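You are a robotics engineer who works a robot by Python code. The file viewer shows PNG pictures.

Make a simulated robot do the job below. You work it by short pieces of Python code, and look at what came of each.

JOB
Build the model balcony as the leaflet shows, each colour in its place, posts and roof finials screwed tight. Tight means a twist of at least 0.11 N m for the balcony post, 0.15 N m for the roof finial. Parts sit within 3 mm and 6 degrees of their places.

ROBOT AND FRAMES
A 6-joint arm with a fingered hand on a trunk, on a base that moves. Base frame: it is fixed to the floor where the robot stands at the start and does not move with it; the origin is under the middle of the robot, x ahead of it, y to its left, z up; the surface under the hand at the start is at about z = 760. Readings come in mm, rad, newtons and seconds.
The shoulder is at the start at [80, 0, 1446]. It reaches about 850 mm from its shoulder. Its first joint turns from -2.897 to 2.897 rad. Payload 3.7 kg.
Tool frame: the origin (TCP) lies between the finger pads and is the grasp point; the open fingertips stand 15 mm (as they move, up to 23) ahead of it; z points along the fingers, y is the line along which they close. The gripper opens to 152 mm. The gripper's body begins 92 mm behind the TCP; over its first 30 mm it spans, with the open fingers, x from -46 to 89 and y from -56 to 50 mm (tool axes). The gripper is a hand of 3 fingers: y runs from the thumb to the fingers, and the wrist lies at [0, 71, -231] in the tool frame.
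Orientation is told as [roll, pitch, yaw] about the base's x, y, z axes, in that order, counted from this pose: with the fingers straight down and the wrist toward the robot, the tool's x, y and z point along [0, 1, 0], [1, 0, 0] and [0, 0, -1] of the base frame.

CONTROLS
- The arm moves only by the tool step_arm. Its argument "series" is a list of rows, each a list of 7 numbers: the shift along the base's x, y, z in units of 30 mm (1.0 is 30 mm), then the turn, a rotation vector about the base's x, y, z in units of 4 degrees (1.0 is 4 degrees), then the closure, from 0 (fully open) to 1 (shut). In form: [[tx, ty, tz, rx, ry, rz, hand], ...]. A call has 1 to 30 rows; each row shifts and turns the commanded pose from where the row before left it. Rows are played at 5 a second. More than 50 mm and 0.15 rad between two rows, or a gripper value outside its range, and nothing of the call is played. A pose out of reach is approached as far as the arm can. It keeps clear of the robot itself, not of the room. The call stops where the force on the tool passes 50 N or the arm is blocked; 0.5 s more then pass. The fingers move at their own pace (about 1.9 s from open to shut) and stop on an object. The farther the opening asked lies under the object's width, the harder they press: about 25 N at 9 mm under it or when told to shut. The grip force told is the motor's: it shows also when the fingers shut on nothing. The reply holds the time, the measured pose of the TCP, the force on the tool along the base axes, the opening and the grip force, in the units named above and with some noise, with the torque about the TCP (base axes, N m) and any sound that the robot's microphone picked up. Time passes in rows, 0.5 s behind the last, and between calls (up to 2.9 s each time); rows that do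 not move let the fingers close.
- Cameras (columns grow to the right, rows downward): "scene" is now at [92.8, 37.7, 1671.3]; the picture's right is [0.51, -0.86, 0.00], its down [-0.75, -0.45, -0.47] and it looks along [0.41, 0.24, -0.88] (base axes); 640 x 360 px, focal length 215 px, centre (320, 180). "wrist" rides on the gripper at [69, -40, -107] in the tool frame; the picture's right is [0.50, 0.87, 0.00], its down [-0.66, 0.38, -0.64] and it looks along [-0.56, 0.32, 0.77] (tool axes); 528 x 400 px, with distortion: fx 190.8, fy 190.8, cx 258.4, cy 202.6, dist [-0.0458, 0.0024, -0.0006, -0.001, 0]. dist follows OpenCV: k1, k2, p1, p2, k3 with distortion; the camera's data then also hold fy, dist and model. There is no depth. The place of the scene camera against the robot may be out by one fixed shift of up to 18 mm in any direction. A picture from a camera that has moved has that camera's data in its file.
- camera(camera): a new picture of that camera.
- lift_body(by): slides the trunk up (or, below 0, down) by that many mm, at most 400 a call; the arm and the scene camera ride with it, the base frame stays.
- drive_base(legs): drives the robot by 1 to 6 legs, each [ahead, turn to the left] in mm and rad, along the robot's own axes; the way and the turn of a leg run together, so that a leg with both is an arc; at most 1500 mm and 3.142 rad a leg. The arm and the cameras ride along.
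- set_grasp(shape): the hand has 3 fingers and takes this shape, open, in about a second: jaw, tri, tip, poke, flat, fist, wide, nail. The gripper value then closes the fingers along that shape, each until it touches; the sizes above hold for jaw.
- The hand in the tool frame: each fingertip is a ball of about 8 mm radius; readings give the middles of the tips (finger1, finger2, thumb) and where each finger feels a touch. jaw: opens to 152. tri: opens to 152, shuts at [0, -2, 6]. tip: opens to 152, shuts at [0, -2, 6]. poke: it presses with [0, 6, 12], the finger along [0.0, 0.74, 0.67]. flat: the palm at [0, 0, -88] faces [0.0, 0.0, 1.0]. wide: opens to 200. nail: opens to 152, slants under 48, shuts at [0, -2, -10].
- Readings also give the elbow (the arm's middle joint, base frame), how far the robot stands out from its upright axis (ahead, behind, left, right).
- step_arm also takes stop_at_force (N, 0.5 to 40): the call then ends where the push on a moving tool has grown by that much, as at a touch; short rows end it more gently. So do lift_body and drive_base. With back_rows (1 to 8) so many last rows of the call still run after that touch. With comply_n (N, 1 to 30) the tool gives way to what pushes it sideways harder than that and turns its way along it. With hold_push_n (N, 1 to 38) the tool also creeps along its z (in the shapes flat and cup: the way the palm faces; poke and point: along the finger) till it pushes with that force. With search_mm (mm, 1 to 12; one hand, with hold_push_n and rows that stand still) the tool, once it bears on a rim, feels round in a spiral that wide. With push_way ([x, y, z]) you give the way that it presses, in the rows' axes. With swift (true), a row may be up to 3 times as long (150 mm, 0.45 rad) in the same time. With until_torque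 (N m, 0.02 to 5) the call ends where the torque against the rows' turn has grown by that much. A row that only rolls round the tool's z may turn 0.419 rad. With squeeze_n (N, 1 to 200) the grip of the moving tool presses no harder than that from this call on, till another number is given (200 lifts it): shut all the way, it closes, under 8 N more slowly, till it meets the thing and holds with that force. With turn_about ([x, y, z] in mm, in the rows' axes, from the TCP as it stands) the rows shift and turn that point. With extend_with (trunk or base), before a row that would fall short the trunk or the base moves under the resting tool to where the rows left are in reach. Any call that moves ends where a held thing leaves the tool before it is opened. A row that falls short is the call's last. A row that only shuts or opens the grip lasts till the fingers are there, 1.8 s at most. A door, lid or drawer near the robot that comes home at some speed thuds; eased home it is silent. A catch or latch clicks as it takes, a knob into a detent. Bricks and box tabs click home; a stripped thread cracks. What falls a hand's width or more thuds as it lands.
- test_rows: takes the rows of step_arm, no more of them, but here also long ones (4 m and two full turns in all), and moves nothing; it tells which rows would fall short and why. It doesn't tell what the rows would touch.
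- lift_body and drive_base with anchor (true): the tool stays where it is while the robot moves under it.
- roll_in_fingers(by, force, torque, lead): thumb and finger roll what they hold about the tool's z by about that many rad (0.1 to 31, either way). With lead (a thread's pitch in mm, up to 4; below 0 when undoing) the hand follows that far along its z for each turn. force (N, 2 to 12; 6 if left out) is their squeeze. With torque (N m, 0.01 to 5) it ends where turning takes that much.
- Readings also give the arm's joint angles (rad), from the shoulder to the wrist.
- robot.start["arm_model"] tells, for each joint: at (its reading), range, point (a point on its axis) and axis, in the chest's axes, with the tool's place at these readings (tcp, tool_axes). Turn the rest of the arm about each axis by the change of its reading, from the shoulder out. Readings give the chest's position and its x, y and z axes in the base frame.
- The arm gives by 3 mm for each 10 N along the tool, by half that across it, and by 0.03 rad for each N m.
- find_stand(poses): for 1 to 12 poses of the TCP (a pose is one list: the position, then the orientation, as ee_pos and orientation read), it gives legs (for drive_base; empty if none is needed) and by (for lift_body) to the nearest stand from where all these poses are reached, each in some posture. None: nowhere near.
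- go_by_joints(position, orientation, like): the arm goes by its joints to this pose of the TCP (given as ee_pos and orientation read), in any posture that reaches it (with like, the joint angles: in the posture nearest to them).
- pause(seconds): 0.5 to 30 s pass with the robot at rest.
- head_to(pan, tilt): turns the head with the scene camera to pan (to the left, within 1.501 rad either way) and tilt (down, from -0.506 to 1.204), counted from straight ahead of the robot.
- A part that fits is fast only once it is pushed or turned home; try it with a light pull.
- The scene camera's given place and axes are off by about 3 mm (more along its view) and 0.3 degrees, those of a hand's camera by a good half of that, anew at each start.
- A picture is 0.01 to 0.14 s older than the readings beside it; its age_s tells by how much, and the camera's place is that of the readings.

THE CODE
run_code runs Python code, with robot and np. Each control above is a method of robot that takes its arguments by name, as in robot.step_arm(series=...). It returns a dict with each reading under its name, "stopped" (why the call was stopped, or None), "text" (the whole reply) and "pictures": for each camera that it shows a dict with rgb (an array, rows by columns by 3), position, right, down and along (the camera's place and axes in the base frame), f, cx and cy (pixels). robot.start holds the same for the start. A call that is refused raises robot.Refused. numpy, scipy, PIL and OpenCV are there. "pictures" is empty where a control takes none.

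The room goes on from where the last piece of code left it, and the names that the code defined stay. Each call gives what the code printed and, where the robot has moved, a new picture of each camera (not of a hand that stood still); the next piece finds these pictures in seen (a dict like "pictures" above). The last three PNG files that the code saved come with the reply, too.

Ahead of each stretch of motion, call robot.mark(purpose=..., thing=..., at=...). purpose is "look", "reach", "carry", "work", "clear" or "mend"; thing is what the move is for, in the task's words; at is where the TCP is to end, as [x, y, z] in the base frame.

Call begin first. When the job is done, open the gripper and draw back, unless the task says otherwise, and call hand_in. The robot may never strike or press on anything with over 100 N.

Request:
begin()

```text
The code runs in /workdir/runs/start0.
time_s: 0.0
ee_pos: [537.9, -24.3, 922.2]
orientation: [0.001, -0.001, 0.001]
force: [-0.2, 0.0, 0.5]
ft_torque: [0.0, 0.01, 0.0]
gripper_width: 152.0
grasp_force: 0.2
shape: jaw
fingertips: [[72.5, 41.6, 6.3], [-73.3, 41.7, 5.5], [0.0, -83.7, 5.3]]
joint angles: [0.047, 0.876, 0.0, 0.436, -0.033, -2.011, -0.051]
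elbow: [363.8, -13.0, 1253.7]
trunk travel left (down, up): [-806.0, 34.0]
robot x, y, heading: [-2.4, -1.7, 0.002]
stands out: [660.0, 268.0, 304.0, 304.0]
chest position: [-0.9, -0.1, 1445.3]
chest axes: [[1.0, 0.0, 0.0], [0.0, 1.0, 0.0], [0.0, 0.0, 1.0]]
head pan, tilt: [0.541, 1.077]
at 0 s; pictures: scene, wrist
```

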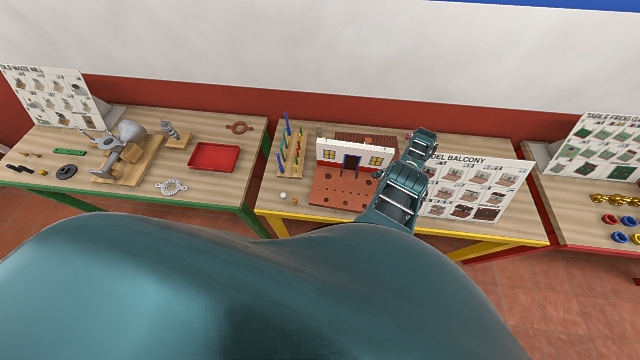

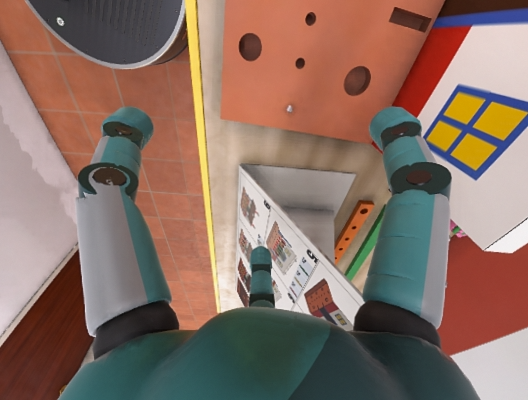

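```python
from PIL import Image
import cv2, json
s=robot.start
print({k:v for k,v in s.items() if k not in('pictures','text')})
for k,p in s['pictures'].items():
    print(k,{a:b for a,b in p.items() if a!='rgb'})
def crop(p,box,scale,name):
    im=Image.fromarray(p['rgb'] if isinstance(p,dict) else p).crop(box)
    im=im.resize((int(im.width*scale),int(im.height*scale)),Image.BICUBIC); im.save(name)
crop(s['pictures']['scene'],(250,100,430,230),6,'a.png')
crop(s['pictures']['scene'],(400,130,560,240),7,'b.png')
```

```text
{'stopped': None, 'time_s': 0.0, 'ee_pos': [537.9, -24.3, 922.2], 'orientation': [0.001, -0.001, 0.001], 'force': [-0.2, 0.0, 0.5], 'ft_torque': [0.0, 0.01, 0.0], 'gripper_width': 152.0, 'grasp_force': 0.2, 'shape': 'jaw', 'fingertips': [[72.5, 41.6, 6.3], [-73.3, 41.7, 5.5], [0.0, -83.7, 5.3]], 'joint angles': [0.047, 0.876, 0.0, 0.436, -0.033, -2.011, -0.051], 'elbow': [363.8, -13.0, 1253.7], 'trunk travel left (down, up)': [-806.0, 34.0], 'robot x, y, heading': [-2.4, -1.7, 0.002], 'stands out': [660.0, 268.0, 304.0, 304.0], 'chest position': [-0.9, -0.1, 1445.3], 'chest axes': [[1.0, 0.0, 0.0], [0.0, 1.0, 0.0], [0.0, 0.0, 1.0]], 'head pan, tilt': [0.541, 1.077], 'arm_model': {'at': [0.04747, 0.87616, 0.0, 0.43651, -0.03368, -2.0101, -0.05061], 'range': [[-2.86234, 2.86234], [-1.15192, 2.16421], [0.0, 0.0], [0.03491, 2.56563], [-2.86234, 2.86234], [-2.00713, 0.95993], [-3.00197, 3.00197]], 'point': [[79.9, 0.0, 98.3], [79.9, 0.0, 0.1], [158.5, -3.7, -65.5], [364.3, -13.5, -191.4], [436.2, -16.9, -246.7], [608.1, -25.1, -292.1], [563.1, -25.1, -345.7]], 'axis': [[0.0, 0.0, -1.0], [-0.0474, -0.9989, 0.0], [0.0, 0.0, 0.0], [-0.0474, -0.9989, 0.0], [0.9658, -0.0458, -0.2552], [-0.0388, -0.9987, 0.0326], [-0.6427, -0.0001, -0.7661]], 'slides': [False,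 False, False, False, False, False, False], 'tcp': [537.4, -25.1, -522.7], 'tool_axes': [[0.0, 1.0, -0.0001], [1.0, 0.0, 0.0001], [0.0001, -0.0001, -1.0]]}}
scene {'position': array([  92.8,   37.7, 1671.3]), 'right': array([ 0.5149, -0.8573,  0.    ]), 'down': array([-0.7546, -0.4532, -0.4746]), 'along': array([ 0.4068,  0.2444, -0.8802]), 'f': 215.4, 'cx': 320.0, 'cy': 180.0, 'age_s': 0.017}
wrist {'position': array([ 498.2,   41.8, 1029.4]), 'right': array([ 8.661e-01,  4.999e-01, -8.000e-04]), 'down': array([ 0.3829, -0.6622,  0.644 ]), 'along': array([ 0.3214, -0.5581, -0.765 ]), 'f': 190.8, 'cx': 258.4, 'cy': 202.6, 'fy': 190.8, 'dist': array([-0.0458,  0.0024, -0.0006, -0.001 ,  0.    ]), 'model': 'radial', 'age_s': 0.031}
at 0 s; pictures: a.png, b.png
```

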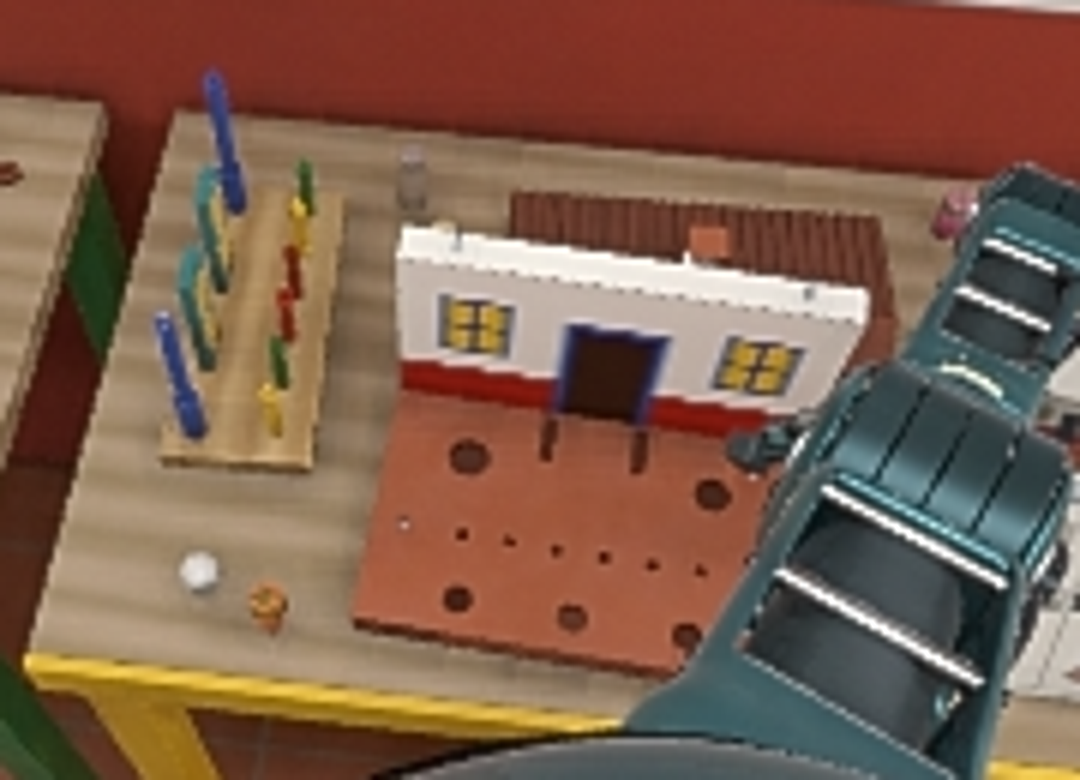

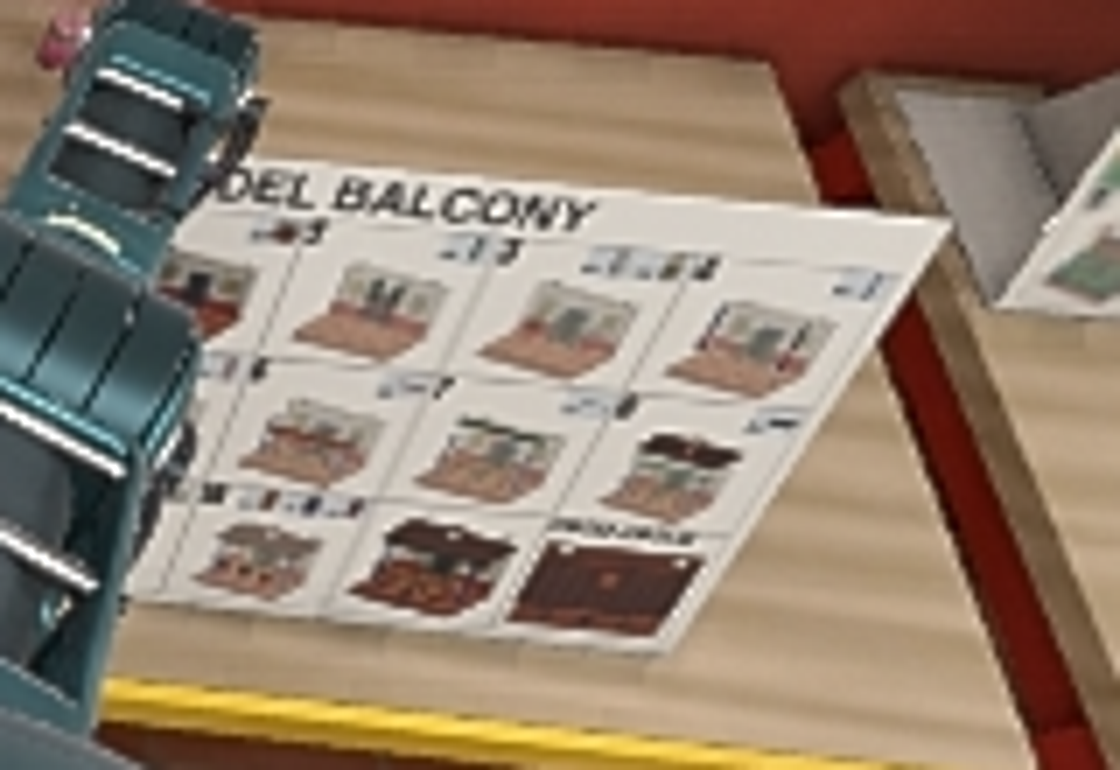

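```python
def ray(p,u,v):
    if 'dist' in p:
        K=np.array([[p['f'],0,p['cx']],[0,p.get('fy',p['f']),p['cy']],[0,0,1.]])
        x,y=cv2.undistortPointsIter(np.array([[[u,v]]],float),K,np.array(p['dist']),None,None,(3,100,1e-9))[0,0]
    else:
        x,y=(u-p['cx'])/p['f'],(v-p['cy'])/p['f']
    d=np.array(p['along'])+x*np.array(p['right'])+y*np.array(p['down'])
    return np.array(p['position'],float),d/np.linalg.norm(d)
def onz(p,u,v,z):
    o,d=ray(p,u,v); return o+d*(z-o[2])/d[2]
def proj(p,P):
    P=np.atleast_2d(np.array(P,float))-p['position']
    c=np.stack([P@p['right'],P@p['down'],P@p['along']],1)
    x,y=c[:,0]/c[:,2],c[:,1]/c[:,2]
    if 'dist' in p:
        k1,k2,p1,p2,k3=p['dist']; r2=x*x+y*y
        f=1+k1*r2+k2*r2*r2+k3*r2**3
        x,y=x*f+2*p1*x*y+p2*(r2+2*x*x),y*f+p1*(r2+2*y*y)+2*p2*x*y
    return np.stack([p['cx']+p['f']*x,p['cy']+p.get('fy',p['f'])*y],1)
def tri(obs):
    A=np.zeros((3,3));b=np.zeros(3);R=[]
    for p,u,v in obs:
        o,d=ray(p,u,v);M=np.eye(3)-np.outer(d,d);A+=M;b+=M@o;R.append((o,M))
    X=np.linalg.solve(A,b)
    return X,[round(float(np.linalg.norm(M@(X-o))),1) for o,M in R]
np.set_printoptions(precision=1,suppress=True,linewidth=160)
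S0=s['pictures']['scene'];W0=s['pictures']['wrist']
for n,(u,v) in dict(tFL=(255,208),tFR=(548,240),tBL=(279,118),tBR=(510,139),bFL=(309,204),rackFL=(277,177),rackFR=(302,178),rackBR=(307,133),white=(283,195),orange=(294,201),leafBR=(496,223),leafBL=(420,216),roofL=(335,132),roofR=(396,136),pink=(409,136),glass=(319,132)).items():
    print(n,onz(S0,u,v,760))
for n,(u,v) in dict(bFR=(220,119),stud=(290,110),h1=(300,63),h2=(311,18),big=(357,80),front=(250,46),slot=(410,18)).items():
    print(n,onz(W0,u,v,775))
crop(W0,(0,0,528,400),2.5,'a.png')
```

```text
tFL [241.2 467.5 760. ]
tFR [ 760.4 -672.8  760. ]
tBL [737.4 697.1 760. ]
tBR [1251.9 -453.3  760. ]
bFL [382.3 269.8 760. ]
rackFL [420.9 477.8 760. ]
rackFR [478.6 370.9 760. ]
rackBR [726.9 501.2 760. ]
white [358. 397. 760.]
orange [359.4 336.4 760. ]
leafBR [ 725.5 -473.2  760. ]
leafBL [ 586.4 -180.1  760. ]
roofL [811.6 373.9 760. ]
roofR [956.8  77.8 760. ]
pink [993.   17.6 760. ]
glass [766.6 448.8 760. ]
bFR [492.4 -47.1 775. ]
stud [563.8   6.7 775. ]
h1 [544.7  52.4 775. ]
h2 [531.3  88.3 775. ]
big [611.3  73.5 775. ]
front [490.2  37.9 775. ]
slot [616.2 141.8 775. ]
at 0 s; pictures: a.png
```

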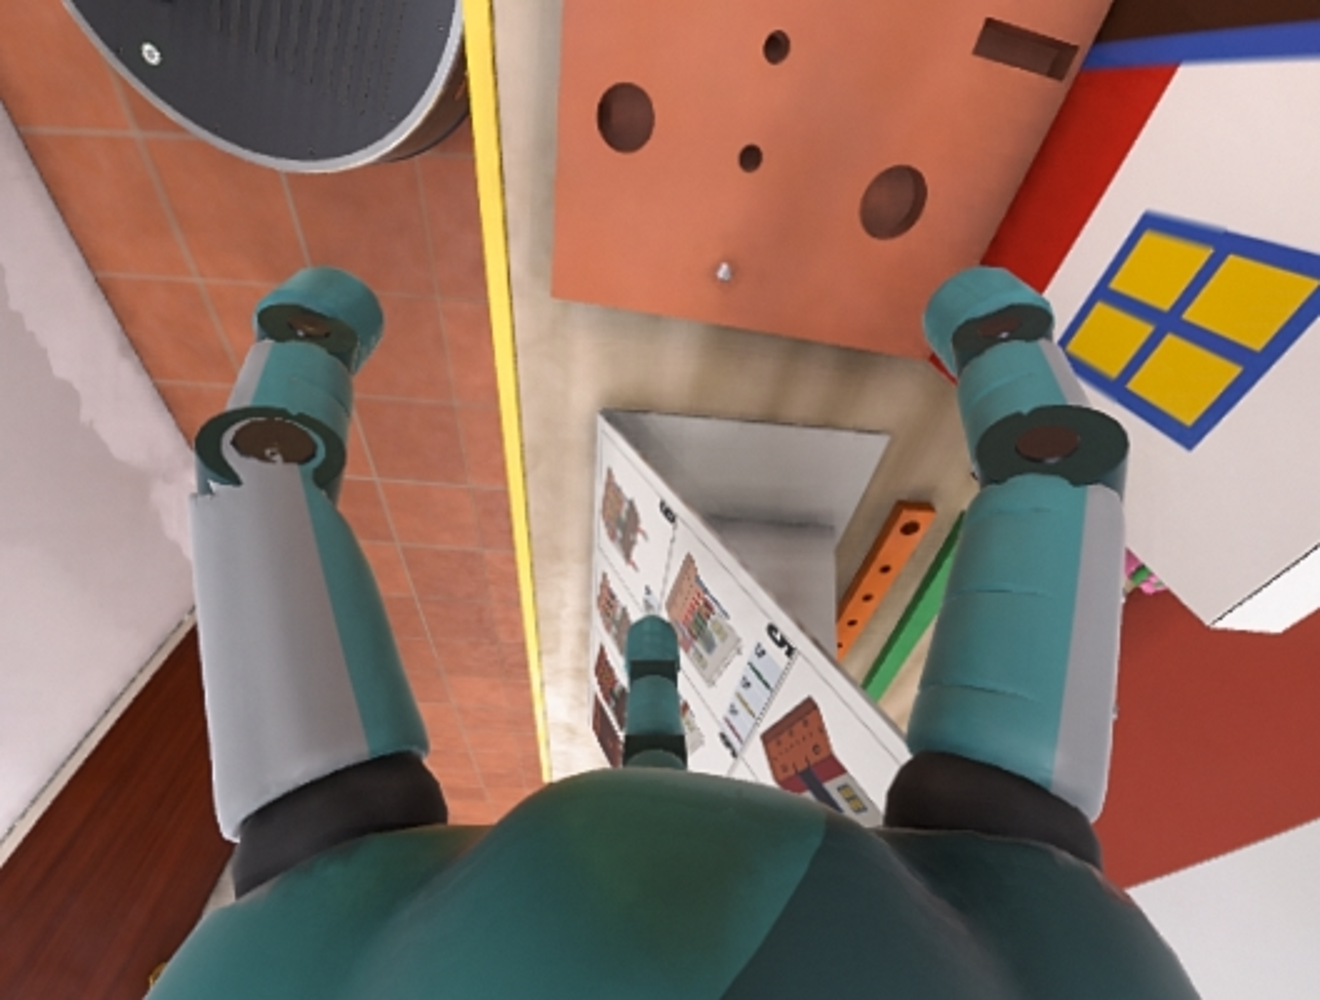

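```python
from scipy.spatial.transform import Rotation as Rot
from scipy.optimize import least_squares
BL=onz(W0,240,165,762);BR=onz(S0,495.5,223.3,762);print(BL,BR,np.linalg.norm(BR-BL))
e=(BR-BL)/np.linalg.norm(BR-BL)
o,d=ray(S0,535.7,161);t=((BR-o)@e)/(d@e);TR=o+t*d;print('TR',TR,np.linalg.norm(TR-BR),np.degrees(np.arcsin((TR-BR)[2]/np.linalg.norm(TR-BR))),np.degrees(np.arctan2(e[0],-e[1])))
o,d=ray(W0,365,305);t=((BL-o)@e)/(d@e);print('left edge pt',o+t*d)
AM=s['arm_model'];R0=np.array([[0,1,0],[1,0,0],[0,0,-1.]]).T
def fk(q):
    R=np.eye(3);t=np.zeros(3);pts=[]
    for i in range(7):
        a=np.array(AM['axis'][i]);p=np.array(AM['point'][i]);pts.append(R@p+t)
        if not a.any():continue
        Ri=Rot.from_rotvec(a/np.linalg.norm(a)*(q[i]-AM['at'][i])).as_matrix()
        t=t+R@(p-Ri@p);R=R@Ri
    return R@np.array(AM['tcp'])+t,R@np.array(AM['tool_axes']).T,np.array(pts)
def Rof(rpy): return Rot.from_euler('xyz',rpy).as_matrix()@R0
def rpyof(R): return Rot.from_matrix(R@R0.T).as_euler('xyz')
rng=np.array(AM['range']);IDX=[0,1,3,4,5,6]
def ik(P,R,chest,head,q0):
    Rz=Rot.from_euler('z',head).as_matrix();Pc=Rz.T@(np.array(P)-chest);Rc=Rz.T@R
    def f(x):
        q=np.zeros(7);q[IDX]=x;p,r,_=fk(q)
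        return np.r_[p-Pc,300*Rot.from_matrix(r@Rc.T).as_rotvec()]
    x0=np.clip(np.array(q0)[IDX],rng[IDX,0]+1e-3,rng[IDX,1]-1e-3)
    r=least_squares(f,x0,bounds=(rng[IDX,0],rng[IDX,1]))
    q=np.zeros(7);q[IDX]=r.x
    return q,np.linalg.norm(r.fun)
print(fk(AM['at'])[0], fk([0,0,0,0,0,0,0]))
print(robot.test_rows(series=[[0,0,3,0,0,0,0],[0,0,0,0,0,20,0]])['text'])
print([m for m in dir(robot) if not m.startswith('_')])
```

```text
[ 546.8 -100.8  762. ] [ 721.6 -470.4  762. ] 408.89015589170543
TR [ 857.5 -406.2 1023.1] 301.27906275572656 60.072513667666584 25.303103625078084
left edge pt [650.2 -51.9 969.2]
[ 537.4  -25.1 -522.7] (array([ 174.,   -0., -825.]), array([[-0. ,  0.8,  0.6],
       [ 1. ,  0. ,  0. ],
       [-0. ,  0.6, -0.8]]), array([[  79.9,    0. ,   98.3],
       [  79.9,    0. ,    0.1],
       [  79.9,    0. , -102.3],
       [ 115. ,   -0. , -341.2],
       [  79.9,    0. , -424.9],
       [  80. ,   -0. , -602.9],
       [  80. ,   -0. , -672.9]]))
would fall short: row 1, 2 (row 1: joint 5 at its end (1 is at the shoulder); short by 88.0 mm and 0.0 rad; no clear posture reaches the last pose from here; it does with the tool turned by [0.157, -0.209, 0.0] rad about the base axes; with extend_with the robot looks for a place from which the rows are in reach)
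fingertips at the last pose, as now bent (base frame): [[473.0, 29.0, 1007.0], [617.0, 4.0, 1007.0], [523.0, -108.0, 1007.0]]
['Refused', 'start']
at 0 s; pictures: scene, wrist
```

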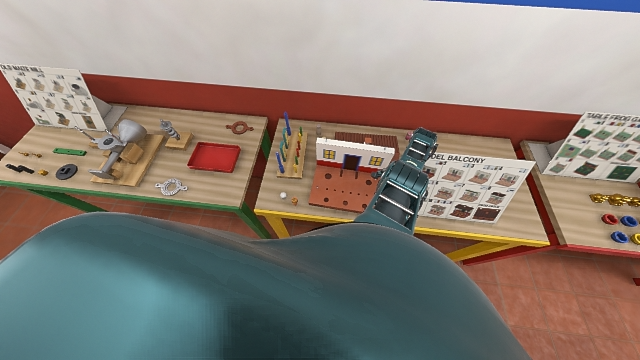

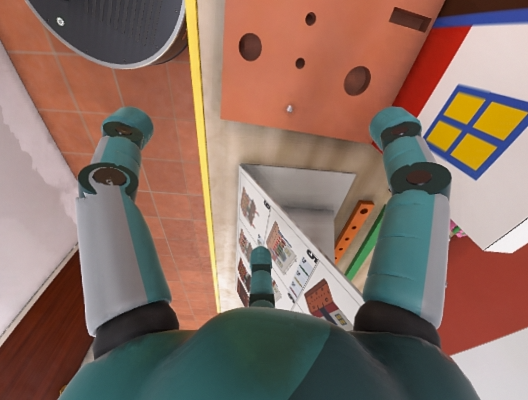

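```python
from scipy.spatial.transform import Slerp
from scipy.interpolate import PchipInterpolator
st=dict(s); LOG=[]
def upd(r,show=True):
    global st
    st={**st,**{k:v for k,v in r.items()}}
    LOG.append(r)
    if show: print('t',r.get('time_s'),'pos',r.get('ee_pos'),'rpy',np.degrees(r.get('orientation')),'F',r.get('force'),'T',r.get('ft_torque'),'w',r.get('gripper_width'),'gf',r.get('grasp_force'),'stop:',r.get('stopped'))
    return r
def cur(): return np.array(st['ee_pos'],float),Rof(st['orientation'])
def Rz(a): return Rot.from_euler('z',a,degrees=True).as_matrix()
def Rax(ax,a): return Rot.from_rotvec(np.array(ax,float)/np.linalg.norm(ax)*np.radians(a)).as_matrix()
def path(wps,start=None,g0=None,step=42,astep=7.5,ease=True):
    # wps: list of (P,R,g); smooth curve through them, returns poses per row
    P0,R0_=start if start else cur()
    Ps=[P0]+[np.array(w[0],float) for w in wps];Rs=[R0_]+[w[1] for w in wps];gs=[G if g0 is None else g0]+[w[2] for w in wps]
    d=[max(np.linalg.norm(Ps[i+1]-Ps[i])/step,np.degrees(Rot.from_matrix(Rs[i+1]@Rs[i].T).magnitude())/astep,1e-3) for i in range(len(wps))]
    T=np.r_[0,np.cumsum(d)]
    fp=PchipInterpolator(T,np.array(Ps)) if len(wps)>1 else (lambda t:Ps[0]+np.outer(t/T[-1],Ps[1]-Ps[0]))
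    sl=Slerp(T,Rot.from_matrix(np.array(Rs)))
    n=int(np.ceil(T[-1]))+(1 if ease else 0)
    while True:
        w=np.ones(n)
        if ease and n>=3: w[0]=.55;w[-1]=.45
        t=np.clip(np.cumsum(w)/w.sum()*T[-1],0,T[-1])
        PP=fp(t);RR=sl(t).as_matrix();gg=np.interp(t,T,gs)
        if np.linalg.norm(np.diff(np.vstack([P0,PP]),axis=0),axis=1).max()<49:break
        n+=1
    return [(PP[i],RR[i],gg[i]) for i in range(n)]
def rows_of(poses,start=None):
    P,R=start if start else cur();rows=[]
    for p,r,g in poses:
        rows.append([float(x) for x in np.r_[(p-P)/30,np.degrees(Rot.from_matrix(r@R.T).as_rotvec())/4,np.clip(g,0,1)]]);P,R=p,r
    return rows
def ikpath(poses,chest=None,head=None,q=None):
    chest=np.array(st['chest position']) if chest is None else np.array(chest);head=st['robot x, y, heading'][2] if head is None else head
    q=np.array(st['joint angles']) if q is None else q;out=[]
    for p,r,g in poses:
        q,err=ik(p,r,chest,head,q);out.append((q.copy(),err))
    return out
G=0.0
CAMP=np.array([69,-40,-107.]);CAMR=np.array([[0.5,0.866,0],[-0.662,0.383,-0.644],[-0.558,0.321,0.765]])
def campose(P,R):
    return dict(position=P+R@CAMP,right=R@CAMR[0],down=R@CAMR[1],along=R@CAMR[2],f=190.8,fy=190.8,cx=258.4,cy=202.6,dist=W0['dist'])
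TH=25.3
U=np.array([np.cos(np.radians(TH)),np.sin(np.radians(TH)),0]);V=np.array([-U[1],U[0],0]);Z=np.array([0,0,1.])
LUP=U*.5+Z*.866;LN=-U*.866+Z*.5
def leafpt(a,b): return BL-V*a+LUP*b
def handpts(P,R,rad=84):
    pts=[]
    for a in(30,150,270):
        c=np.array([np.cos(np.radians(a)),np.sin(np.radians(a)),0])
        for t in np.linspace(0,1,5): pts.append(c*(rad*(1-t)+45*t)+[0,0,6-100*t])
    pts.append(CAMP)
    return P+np.array(pts)@R.T
def leafdist(pts):
    d=pts-BL;a=-d@V;b=d@LUP;c=d@LN
    return np.sqrt((a-np.clip(a,0,409))**2+(b-np.clip(b,0,301))**2+c**2).min()
Rl=Rax(V,-40)@Rz(TH+60)@R0
for a in (115,300):
    C=leafpt(a,150)+LN*190;P=C-Rl@CAMP
    print(P,proj(campose(P,Rl),[leafpt(a-105,0),leafpt(a+105,0),leafpt(a-105,265),leafpt(a+105,265)]),leafdist(handpts(P,Rl)))
P1=leafpt(115,150)+LN*190-Rl@CAMP
Rm=Rax(V,-15)@Rz(25)@R0
pp=path([(np.array([505,-60,935]),Rm,0),(P1,Rl,0)])
for (p,r,g),(q,e_) in zip(pp,ikpath(pp)): print(p,np.round(q,2).tolist(),round(e_,1),round(leafdist(handpts(p,r))))
print(robot.test_rows(series=rows_of(pp))['text'])
```

```text
[ 632.4 -187.4  956.2] [[395.9 -68.9]
 [119.3 -69.7]
 [349.1 239.5]
 [167.5 239.4]] 27.803639748129527
[ 711.4 -354.6  956.2] [[395.9 -68.9]
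 [119.3 -69.7]
 [349.1 239.5]
 [167.5 239.4]] 27.8036397481295
[530.  -28.4 924.1] [0.05, 0.85, 0.0, 0.48, -0.07, -2.01, -0.12] 10.7 54
[518.2 -36.5 927.4] [0.07, 0.78, 0.0, 0.61, -0.13, -2.01, -0.26] 28.5 62
[509.8 -45.4 930.7] [0.1, 0.66, 0.0, 0.84, -0.19, -2.01, -0.42] 39.1 67
[505.5 -55.1 933.7] [0.13, 0.51, 0.0, 1.12, -0.24, -2.01, -0.59] 38.0 70
[505.4 -65.7 936.5] [0.15, 0.42, 0.0, 1.32, -0.29, -2.01, -0.74] 27.0 71
[508.4 -77.2 939.2] [0.16, 0.37, 0.0, 1.46, -0.35, -2.01, -0.86] 10.5 72
[514.5 -89.4 941.8] [0.18, 0.34, 0.0, 1.53, -0.39, -1.96, -0.98] 0.0 71
[ 523.6 -102.4  944.3] [0.2, 0.33, 0.0, 1.55, -0.4, -1.86, -1.08] 0.0 68
[ 536.  -116.1  946.8] [0.24, 0.32, 0.0, 1.56, -0.39, -1.74, -1.18] 0.0 65
[ 551.6 -130.7  949.1] [0.28, 0.33, 0.0, 1.53, -0.37, -1.6, -1.28] 0.0 59
[ 570.7 -146.2  951.4] [0.32, 0.35, 0.0, 1.48, -0.34, -1.46, -1.38] 0.0 52
[ 593.3 -162.4  953.4] [0.36, 0.39, 0.0, 1.4, -0.3, -1.31, -1.48] 0.0 44
[ 619.4 -179.4  955.4] [0.4, 0.45, 0.0, 1.27, -0.24, -1.14, -1.59] 0.0 33
[ 632.4 -187.4  956.2] [0.42, 0.49, 0.0, 1.19, -0.21, -1.06, -1.65] 0.0 28
would fall short: row 1, 2, 3, 4, 5, 6, 7 (row 1: joint 5 at its end (1 is at the shoulder); short by 9.0 mm and 0.07 rad; another posture of the arm reaches the last pose; with extend_with the robot looks for a place from which the rows are in reach)
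fingertips at the last pose, as now bent (base frame): [[575.0, -134.0, 925.0], [694.0, -159.0, 1006.0], [637.0, -266.0, 925.0]]
at 0 s; pictures: scene, wrist
```

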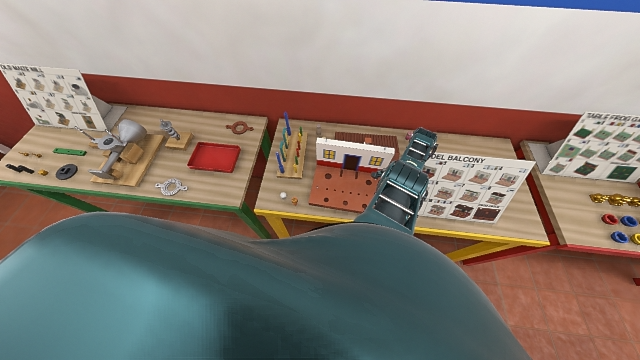

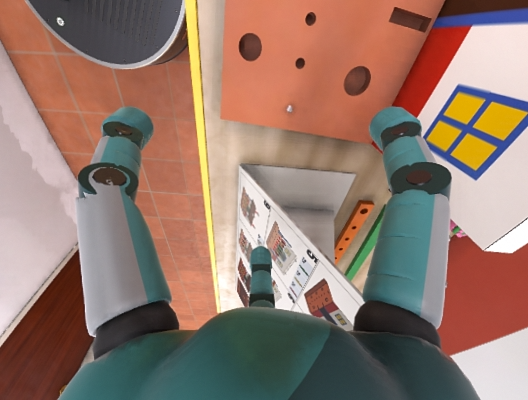

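```python
Rl=Rax(V,-35)@Rz(TH+60)@R0
for a in (115,300):
    C=leafpt(a,160)+LN*225;P=C-Rl@CAMP
    print(P,proj(campose(P,Rl),[leafpt(a-105,0),leafpt(a+105,0),leafpt(a-105,265),leafpt(a+105,265)]),leafdist(handpts(P,Rl)))
P1=leafpt(115,160)+LN*225-Rl@CAMP
Rm=Rax(V,-20)@Rz(25)@R0
pp=path([(np.array([545,-65,935]),Rm,0),(P1,Rl,0)])
for (p,r,g),(q,e_) in zip(pp,ikpath(pp)): print(p,np.round(q,2).tolist(),round(e_,1),round(leafdist(handpts(p,r))),handpts(p,r)[:,2].min().round())
print(robot.test_rows(series=rows_of(pp))['text'])
print('wall top R', tri([(W0,485,250),(S0,393,151)]))
```

```text
[ 606.6 -199.6  971.2] [[363.6 -11.7]
 [152.4 -12.1]
 [339.4 235.6]
 [177.2 235.6]] 53.37620265050728
[ 685.7 -366.8  971.2] [[363.6 -11.7]
 [152.4 -12.1]
 [339.4 235.6]
 [177.2 235.6]] 53.37620265050724
[538.1 -28.3 923.6] [0.05, 0.85, 0.0, 0.5, -0.06, -2.01, -0.12] 5.7 48 914.0
[539.  -36.4 926.2] [0.07, 0.78, 0.0, 0.65, -0.12, -2.01, -0.25] 14.9 46 910.0
[540.7 -45.5 929.1] [0.1, 0.68, 0.0, 0.85, -0.16, -2.01, -0.39] 18.4 44 906.0
[542.9 -55.6 932.2] [0.13, 0.58, 0.0, 1.06, -0.19, -2.01, -0.54] 14.4 43 903.0
[545.4 -66.6 935.5] [0.16, 0.51, 0.0, 1.23, -0.22, -2.01, -0.68] 4.2 43 901.0
[548.7 -78.5 939. ] [0.17, 0.48, 0.0, 1.3, -0.28, -1.97, -0.8] 0.0 43 903.0
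[553.2 -91.5 942.6] [0.19, 0.46, 0.0, 1.35, -0.33, -1.9, -0.93] 0.0 43 905.0
[ 558.9 -105.6  946.5] [0.21, 0.44, 0.0, 1.38, -0.36, -1.82, -1.05] 0.0 44 909.0
[ 565.7 -120.6  950.6] [0.24, 0.43, 0.0, 1.4, -0.37, -1.72, -1.16] 0.0 44 913.0
[ 573.4 -136.6  954.9] [0.28, 0.43, 0.0, 1.41, -0.37, -1.62, -1.28] 0.0 45 918.0
[ 582.1 -153.7  959.3] [0.32, 0.43, 0.0, 1.4, -0.35, -1.51, -1.4] 0.0 47 924.0
[ 591.6 -171.7  964. ] [0.36, 0.44, 0.0, 1.38, -0.32, -1.39, -1.52] 0.0 49 931.0
[ 601.8 -190.7  968.9] [0.41, 0.46, 0.0, 1.34, -0.27, -1.27, -1.65] 0.0 52 938.0
[ 606.6 -199.6  971.2] [0.43, 0.47, 0.0, 1.32, -0.24, -1.21, -1.72] 0.0 53 942.0
would fall short: row 1, 2, 3, 4, 5, 6, 7, 8 (row 1: joint 5 at its end (1 is at the shoulder); short by 4.0 mm and 0.07 rad; another posture of the arm reaches the last pose; with extend_with the robot looks for a place from which the rows are in reach)
fingertips at the last pose, as now bent (base frame): [[547.0, -148.0, 943.0], [672.0, -170.0, 1016.0], [609.0, -279.0, 943.0]]
wall top R (array([687.8,  40.5, 957.8]), [10.3, 10.3])
at 0 s; pictures: scene, wrist
```

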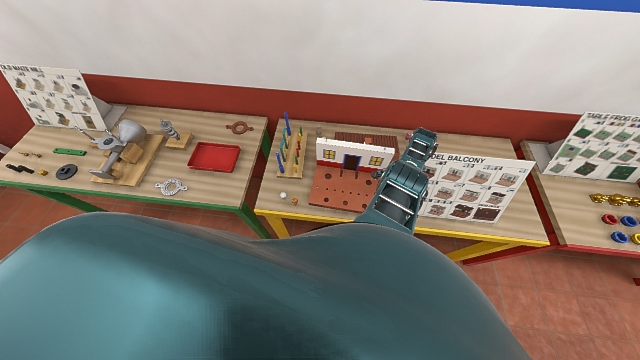

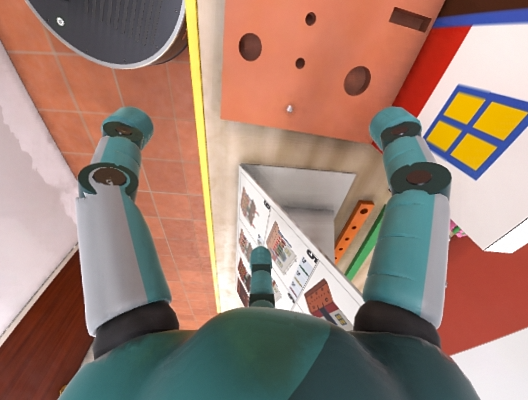

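```python
def jpath(qs,n,g0=None,g1=None):
    chest=np.array(st['chest position']);H=Rot.from_euler('z',st['robot x, y, heading'][2]).as_matrix()
    qs=np.array([st['joint angles']]+list(qs));T=np.r_[0,np.cumsum(np.linalg.norm(np.diff(qs,axis=0),axis=1))]
    f=PchipInterpolator(T,qs);w=np.ones(n);w[0]=.55;w[-1]=.45;t=np.cumsum(w)/w.sum()
    g0=G if g0 is None else g0;g1=g0 if g1 is None else g1
    out=[]
    for x in t:
        p,r,_=fk(f(x*T[-1]));out.append((chest+H@p,H@r,g0+(g1-g0)*x))
    return out
Rl=Rax(V,-33)@Rz(TH+60)@R0
P1=leafpt(115,155)+LN*225-Rl@CAMP
q1=ikpath([(P1,Rl,0)])[0][0]
q0=np.array(st['joint angles']);qm=q0*.6+q1*.4;qm[1]-=.05;qm[5]-=.08;qm[3]+=0.0
pp=jpath([qm,q1],15)
for (p,r,g),(q,e_) in zip(pp,ikpath(pp)): print(p,np.round(q,2).tolist(),round(e_,1),round(leafdist(handpts(p,r))),handpts(p,r)[:,2].min().round(),(handpts(p,r)@U).max().round())
print(np.abs(np.array(rows_of(pp))).max(0), np.array([687.8,40.5,0])@U)
print(robot.test_rows(series=rows_of(pp))['text'])
```

```text
[538.8 -26.9 916.3] [0.06, 0.85, 0.0, 0.47, -0.04, -1.99, -0.12] 0.0 43 908.0 543.0
[543.4 -33.1 906.5] [0.09, 0.81, 0.0, 0.53, -0.06, -1.95, -0.24] 0.0 31 893.0 540.0
[548.1 -39.8 899. ] [0.12, 0.77, 0.0, 0.6, -0.08, -1.91, -0.36] 0.0 20 880.0 536.0
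[553.1 -47.3 893.9] [0.15, 0.73, 0.0, 0.66, -0.09, -1.87, -0.49] 0.0 11 869.0 532.0
[558.7 -55.7 891.6] [0.17, 0.7, 0.0, 0.72, -0.11, -1.82, -0.61] 0.0 4 861.0 526.0
[565.1 -65.3 892.2] [0.2, 0.66, 0.0, 0.78, -0.13, -1.77, -0.73] 0.0 1 856.0 529.0
[571.4 -76.1 894.8] [0.23, 0.64, 0.0, 0.84, -0.14, -1.71, -0.85] 0.0 4 854.0 536.0
[576.9 -88.1 898.6] [0.26, 0.61, 0.0, 0.9, -0.16, -1.66, -0.96] 0.0 4 854.0 542.0
[ 581.8 -101.3  903.7] [0.28, 0.58, 0.0, 0.96, -0.18, -1.6, -1.08] 0.0 1 857.0 545.0
[ 586.2 -116.   910.3] [0.31, 0.56, 0.0, 1.02, -0.19, -1.53, -1.2] 0.0 4 863.0 547.0
[ 590.2 -132.2  918.4] [0.34, 0.54, 0.0, 1.08, -0.21, -1.47, -1.32] 0.0 11 872.0 547.0
[ 594.  -150.1  928.3] [0.36, 0.52, 0.0, 1.14, -0.23, -1.4, -1.43] 0.0 20 885.0 545.0
[ 597.7 -169.7  940.3] [0.39, 0.5, 0.0, 1.2, -0.24, -1.32, -1.55] 0.0 31 902.0 541.0
[ 601.3 -191.1  954.9] [0.42, 0.48, 0.0, 1.26, -0.26, -1.25, -1.66] 0.0 44 923.0 536.0
[ 603.  -201.3  962.4] [0.43, 0.48, 0.0, 1.29, -0.27, -1.21, -1.72] 0.0 50 935.0 533.0
[0.2 0.7 0.5 1.4 1.  1.4 0. ] 639.1359711238646
every row is in reach
fingertips at the last pose, as now bent (base frame): [[542.0, -150.0, 935.0], [669.0, -171.0, 1004.0], [605.0, -282.0, 935.0]]
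at 0 s; pictures: scene, wrist
```

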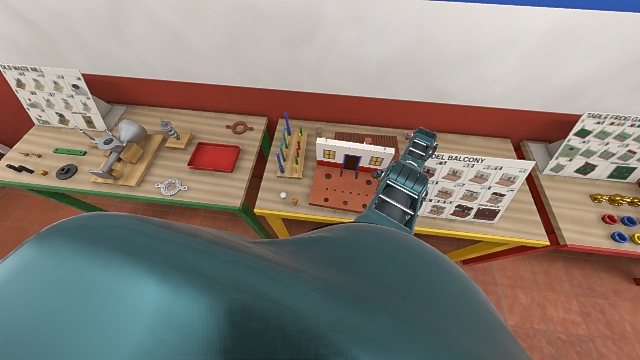

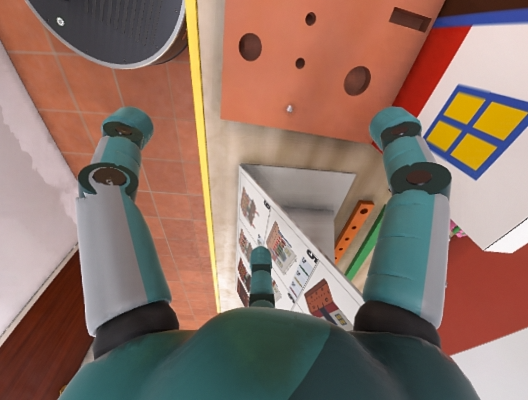

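```python
qm=np.array([0.13,0.55,0,1.12,-0.18,-1.97,-0.68])
pp=jpath([qm,q1],15)
for (p,r,g),(q,e_) in zip(pp,ikpath(pp)): print(p,np.round(q,2).tolist(),round(e_,1),round(leafdist(handpts(p,r))),handpts(p,r)[:,2].min().round(),(handpts(p,r)@U).max().round())
print(np.abs(np.array(rows_of(pp))).max(0))
print(robot.test_rows(series=rows_of(pp))['text'])
```

```text
[542.2 -24.3 919.1] [0.05, 0.84, 0.0, 0.51, -0.05, -2.01, -0.1] 0.2 42 910.0 547.0
[550.7 -26.6 915.4] [0.06, 0.76, 0.0, 0.67, -0.08, -2.01, -0.2] 0.1 29 899.0 550.0
[555.9 -29.9 914.6] [0.07, 0.7, 0.0, 0.81, -0.11, -2.0, -0.3] 0.0 22 893.0 548.0
[558.  -34.  916.1] [0.09, 0.64, 0.0, 0.93, -0.13, -2.0, -0.41] 0.0 18 889.0 543.0
[557.6 -38.3 918.9] [0.1, 0.59, 0.0, 1.03, -0.15, -1.99, -0.52] 0.0 17 888.0 535.0
[555.6 -42.7 922. ] [0.12, 0.56, 0.0, 1.1, -0.17, -1.98, -0.63] 0.0 17 888.0 527.0
[553.5 -47.3 924.7] [0.14, 0.54, 0.0, 1.14, -0.19, -1.96, -0.74] 0.0 17 889.0 529.0
[555.3 -55.2 927.4] [0.17, 0.53, 0.0, 1.17, -0.2, -1.92, -0.86] 0.0 16 889.0 533.0
[560.5 -67.  930.6] [0.2, 0.51, 0.0, 1.2, -0.22, -1.85, -0.99] 0.0 16 889.0 538.0
[568.  -82.8 934.4] [0.23, 0.5, 0.0, 1.23, -0.23, -1.77, -1.11] 0.0 16 890.0 543.0
[ 576.7 -102.7  939. ] [0.27, 0.49, 0.0, 1.25, -0.24, -1.66, -1.24] 0.0 19 894.0 546.0
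[ 585.7 -126.6  944.6] [0.31, 0.49, 0.0, 1.27, -0.25, -1.55, -1.37] 0.0 25 901.0 547.0
[ 593.9 -154.4  951.1] [0.36, 0.48, 0.0, 1.28, -0.26, -1.42, -1.51] 0.0 33 912.0 544.0
[ 600.6 -185.9  958.7] [0.41, 0.48, 0.0, 1.29, -0.27, -1.28, -1.65] 0.0 44 927.0 537.0
[ 603.  -201.3  962.4] [0.43, 0.48, 0.0, 1.29, -0.27, -1.21, -1.72] 0.0 50 935.0 533.0
[0.3 1.1 0.3 1.5 1.1 1.6 0. ]
every row is in reach
fingertips at the last pose, as now bent (base frame): [[542.0, -150.0, 935.0], [669.0, -171.0, 1004.0], [604.0, -281.0, 935.0]]
at 0 s; pictures: scene, wrist
```

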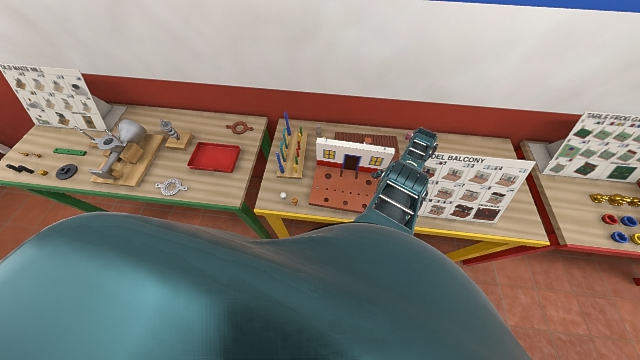

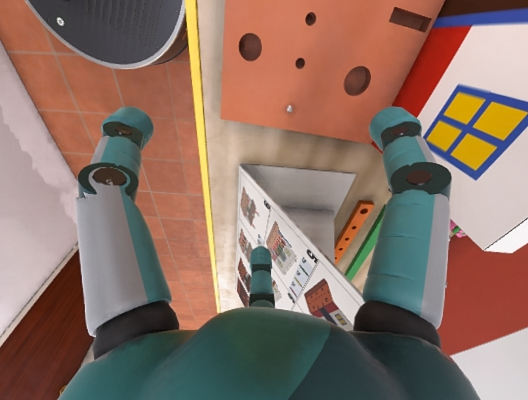

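```python
qa=np.array([0.07,0.62,0,0.85,-0.09,-2.0,-0.30]);qm=np.array([0.15,0.40,0,1.30,-0.18,-1.96,-0.75])
pp=jpath([qa,qm,q1],16)
cl=[round(leafdist(handpts(p,r))) for p,r,g in pp];print(cl,[p.round().tolist() for p,r,g in pp])
rows=rows_of(pp);print(np.abs(np.array(rows)).max(0))
tt=robot.test_rows(series=rows)['text'];print(tt)
PICS={'S0':S0,'W0':W0}
if min(cl)>=34 and 'every row' in tt:
    robot.mark(purpose='look',thing='leaflet',at=P1.tolist())
    r=upd(robot.step_arm(series=rows));print(r['text'])
    PICS['W1']=r['pictures']['wrist'];PICS['S1']=r['pictures']['scene']
```

```text
[45, 37, 31, 27, 26, 28, 33, 34, 33, 31, 29, 29, 30, 35, 44, 50] [[535.0, -23.0, 913.0], [532.0, -23.0, 900.0], [529.0, -24.0, 892.0], [527.0, -25.0, 888.0], [526.0, -28.0, 889.0], [524.0, -32.0, 895.0], [520.0, -38.0, 901.0], [517.0, -44.0, 904.0], [516.0, -52.0, 904.0], [520.0, -63.0, 905.0], [529.0, -77.0, 908.0], [541.0, -96.0, 913.0], [556.0, -120.0, 921.0], [574.0, -149.0, 933.0], [594.0, -184.0, 952.0], [603.0, -201.0, 962.0]]
[0.7 1.2 0.6 1.5 1.3 1.6 0. ]
every row is in reach
fingertips at the last pose, as now bent (base frame): [[542.0, -150.0, 935.0], [669.0, -171.0, 1004.0], [604.0, -282.0, 935.0]]
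at 0 s; pictures: scene, wrist
```

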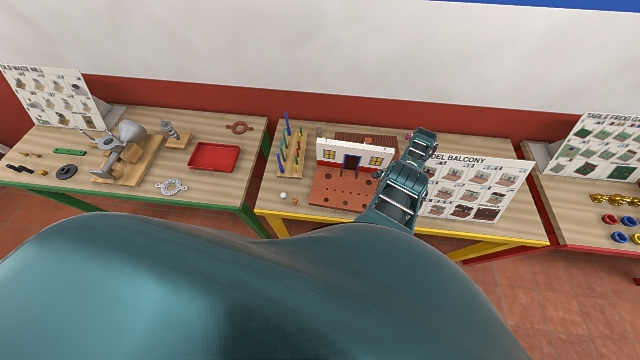

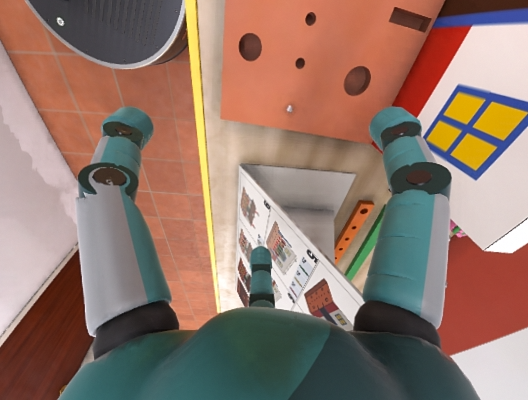

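```python
from scipy.optimize import minimize
def mk(x):
    a=np.zeros((2,7));a[:,IDX]=x.reshape(2,6);return jpath([a[0],a[1],q1],16)
def cost(x):
    pp=mk(x);P=np.array([cur()[0]]+[p for p,r,g in pp])
    c=np.array([leafdist(handpts(p,r)) for p,r,g in pp])
    rw=np.array(rows_of(pp))
    return (np.maximum(44-c,0)**2).sum()+ (np.diff(P,axis=0)**2).sum()/100+(np.diff(P,2,axis=0)**2).sum()/20+(rw[:,3:6]**2).sum()*2
x0=np.r_[qa[IDX],qm[IDX]];bd=[(a+.005,b-.005) for a,b in rng[IDX]]*2
o=minimize(cost,x0,bounds=bd,method='L-BFGS-B',options=dict(maxiter=40))
pp=mk(o.x)
cl=[round(leafdist(handpts(p,r))) for p,r,g in pp];print(cl,[p.round().tolist() for p,r,g in pp],[round((handpts(p,r)@U).max()) for p,r,g in pp])
rows=rows_of(pp);print(np.linalg.norm(np.array(rows)[:,3:6],axis=1).max())
tt=robot.test_rows(series=rows)['text'];print(tt)
if min(cl)>=38 and 'every row' in tt:
    robot.mark(purpose='look',thing='leaflet',at=P1.tolist())
    r=upd(robot.step_arm(series=rows));print(r['text'])
    PICS['W1']=r['pictures']['wrist'];PICS['S1']=r['pictures']['scene']
```

```text
[49, 46, 44, 43, 44, 45, 46, 48, 48, 46, 44, 44, 44, 46, 48, 50] [[540.0, -34.0, 920.0], [546.0, -52.0, 916.0], [551.0, -68.0, 914.0], [555.0, -83.0, 913.0], [558.0, -97.0, 914.0], [560.0, -111.0, 916.0], [563.0, -124.0, 920.0], [566.0, -137.0, 925.0], [569.0, -147.0, 930.0], [573.0, -155.0, 934.0], [578.0, -163.0, 938.0], [582.0, -171.0, 943.0], [588.0, -179.0, 948.0], [593.0, -188.0, 953.0], [600.0, -197.0, 959.0], [603.0, -201.0, 962.0]] [541, 536, 530, 524, 515, 506, 499, 502, 507, 513, 519, 523, 527, 530, 532, 533]
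1.8494723047432025
every row is in reach
fingertips at the last pose, as now bent (base frame): [[543.0, -150.0, 935.0], [670.0, -170.0, 1004.0], [605.0, -281.0, 935.0]]
t 3.6 pos [603.8, -201.6, 961.9] rpy [-29.  -15.7  89.2] F [0.2, 0.3, 0.0] T [-0.01, 0.03, 0.0] w 152.0 gf 0.1 stop: None
time_s: 3.6
ee_pos: [603.8, -201.6, 961.9]
orientation: [-0.507, -0.274, 1.557]
force: [0.2, 0.3, 0.0]
ft_torque: [-0.01, 0.03, 0.0]
gripper_width: 152.0
grasp_force: 0.1
shape: jaw
fingertips: [[72.5, 41.6, 6.3], [-73.3, 41.7, 5.5], [0.0, -83.7, 5.3]]
joint angles: [0.428, 0.478, 0.0, 1.292, -0.271, -1.218, -1.717]
elbow: [248.5, -80.4, 1157.9]
joints allow a turn about the tool's z of: [1.745, -0.873]
trunk travel left (down, up): [-806.0, 34.0]
robot x, y, heading: [-2.4, -1.7, 0.002]
stands out: [684.0, 268.0, 304.0, 304.0]
chest position: [-1.0, -0.3, 1445.3]
chest axes: [[1.0, 0.0, 0.0], [0.0, 1.0, 0.0002], [0.0, -0.0002, 1.0]]
head pan, tilt: [0.541, 1.077]
Traceback (most recent call last):
  File "code9", line 19, in <module>
    PICS['W1']=r['pictures']['wrist'];PICS['S1']=r['pictures']['scene']
               ~~~~~~~~~~~~~^^^^^^^^^
KeyError: 'wrist'
at 4 s; pictures: scene, wrist
```

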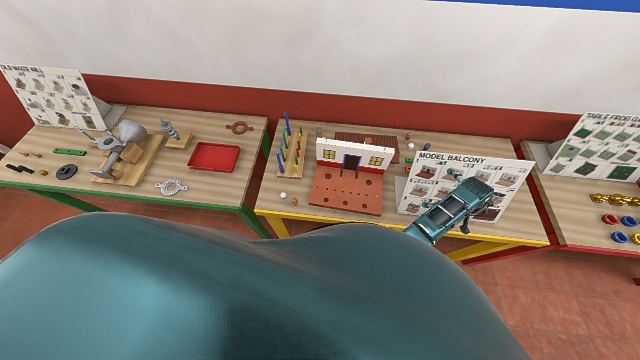

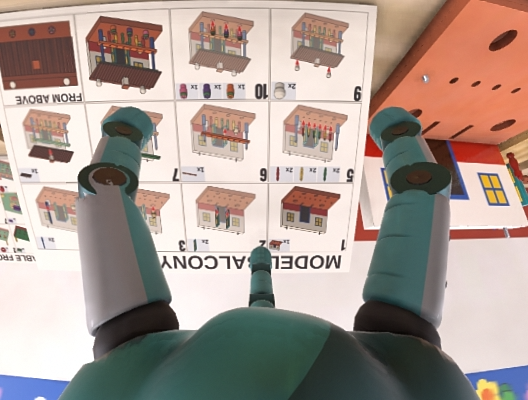

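```python
def snap(cam,n=6):
    ps=[robot.camera(camera=cam)['pictures'][cam] for i in range(n)]
    p=dict(ps[-1]);p['rgb']=np.clip(np.mean([q['rgb'].astype(float) for q in ps],0)+.5,0,255).astype(np.uint8)
    for k in('position','right','down','along'): p[k]=np.mean([q[k] for q in ps],0)
    return p
PICS['W1']=snap('wrist');PICS['S1']=snap('scene')
def big(p,box,scale,name,rot=0,grid=0):
    a=p['rgb'][box[1]:box[3],box[0]:box[2]]
    a=cv2.resize(a,None,fx=scale,fy=scale,interpolation=cv2.INTER_LANCZOS4)
    a=np.ascontiguousarray(a)
    if grid:
        for x in range(-(-box[0]//grid)*grid,box[2],grid):
            X=int((x-box[0]+.5)*scale);cv2.line(a,(X,0),(X,8),(255,255,0),1);cv2.putText(a,str(x),(X+2,20),0,.45,(255,255,0),1)
        for y in range(-(-box[1]//grid)*grid,box[3],grid):
            Y=int((y-box[1]+.5)*scale);cv2.line(a,(0,Y),(8,Y),(255,255,0),1);cv2.putText(a,str(y),(10,Y+4),0,.45,(255,255,0),1)
    Image.fromarray(a).rotate(rot,expand=True).save(name)
big(PICS['W1'],(170,100,375,255),6.5,'a.png',180)
big(PICS['W1'],(170,0,380,105),7,'b.png',180)
big(PICS['W1'],(0,0,180,255),5,'c.png',180)
```

```text
at 4 s; pictures: a.png, b.png, c.png
```

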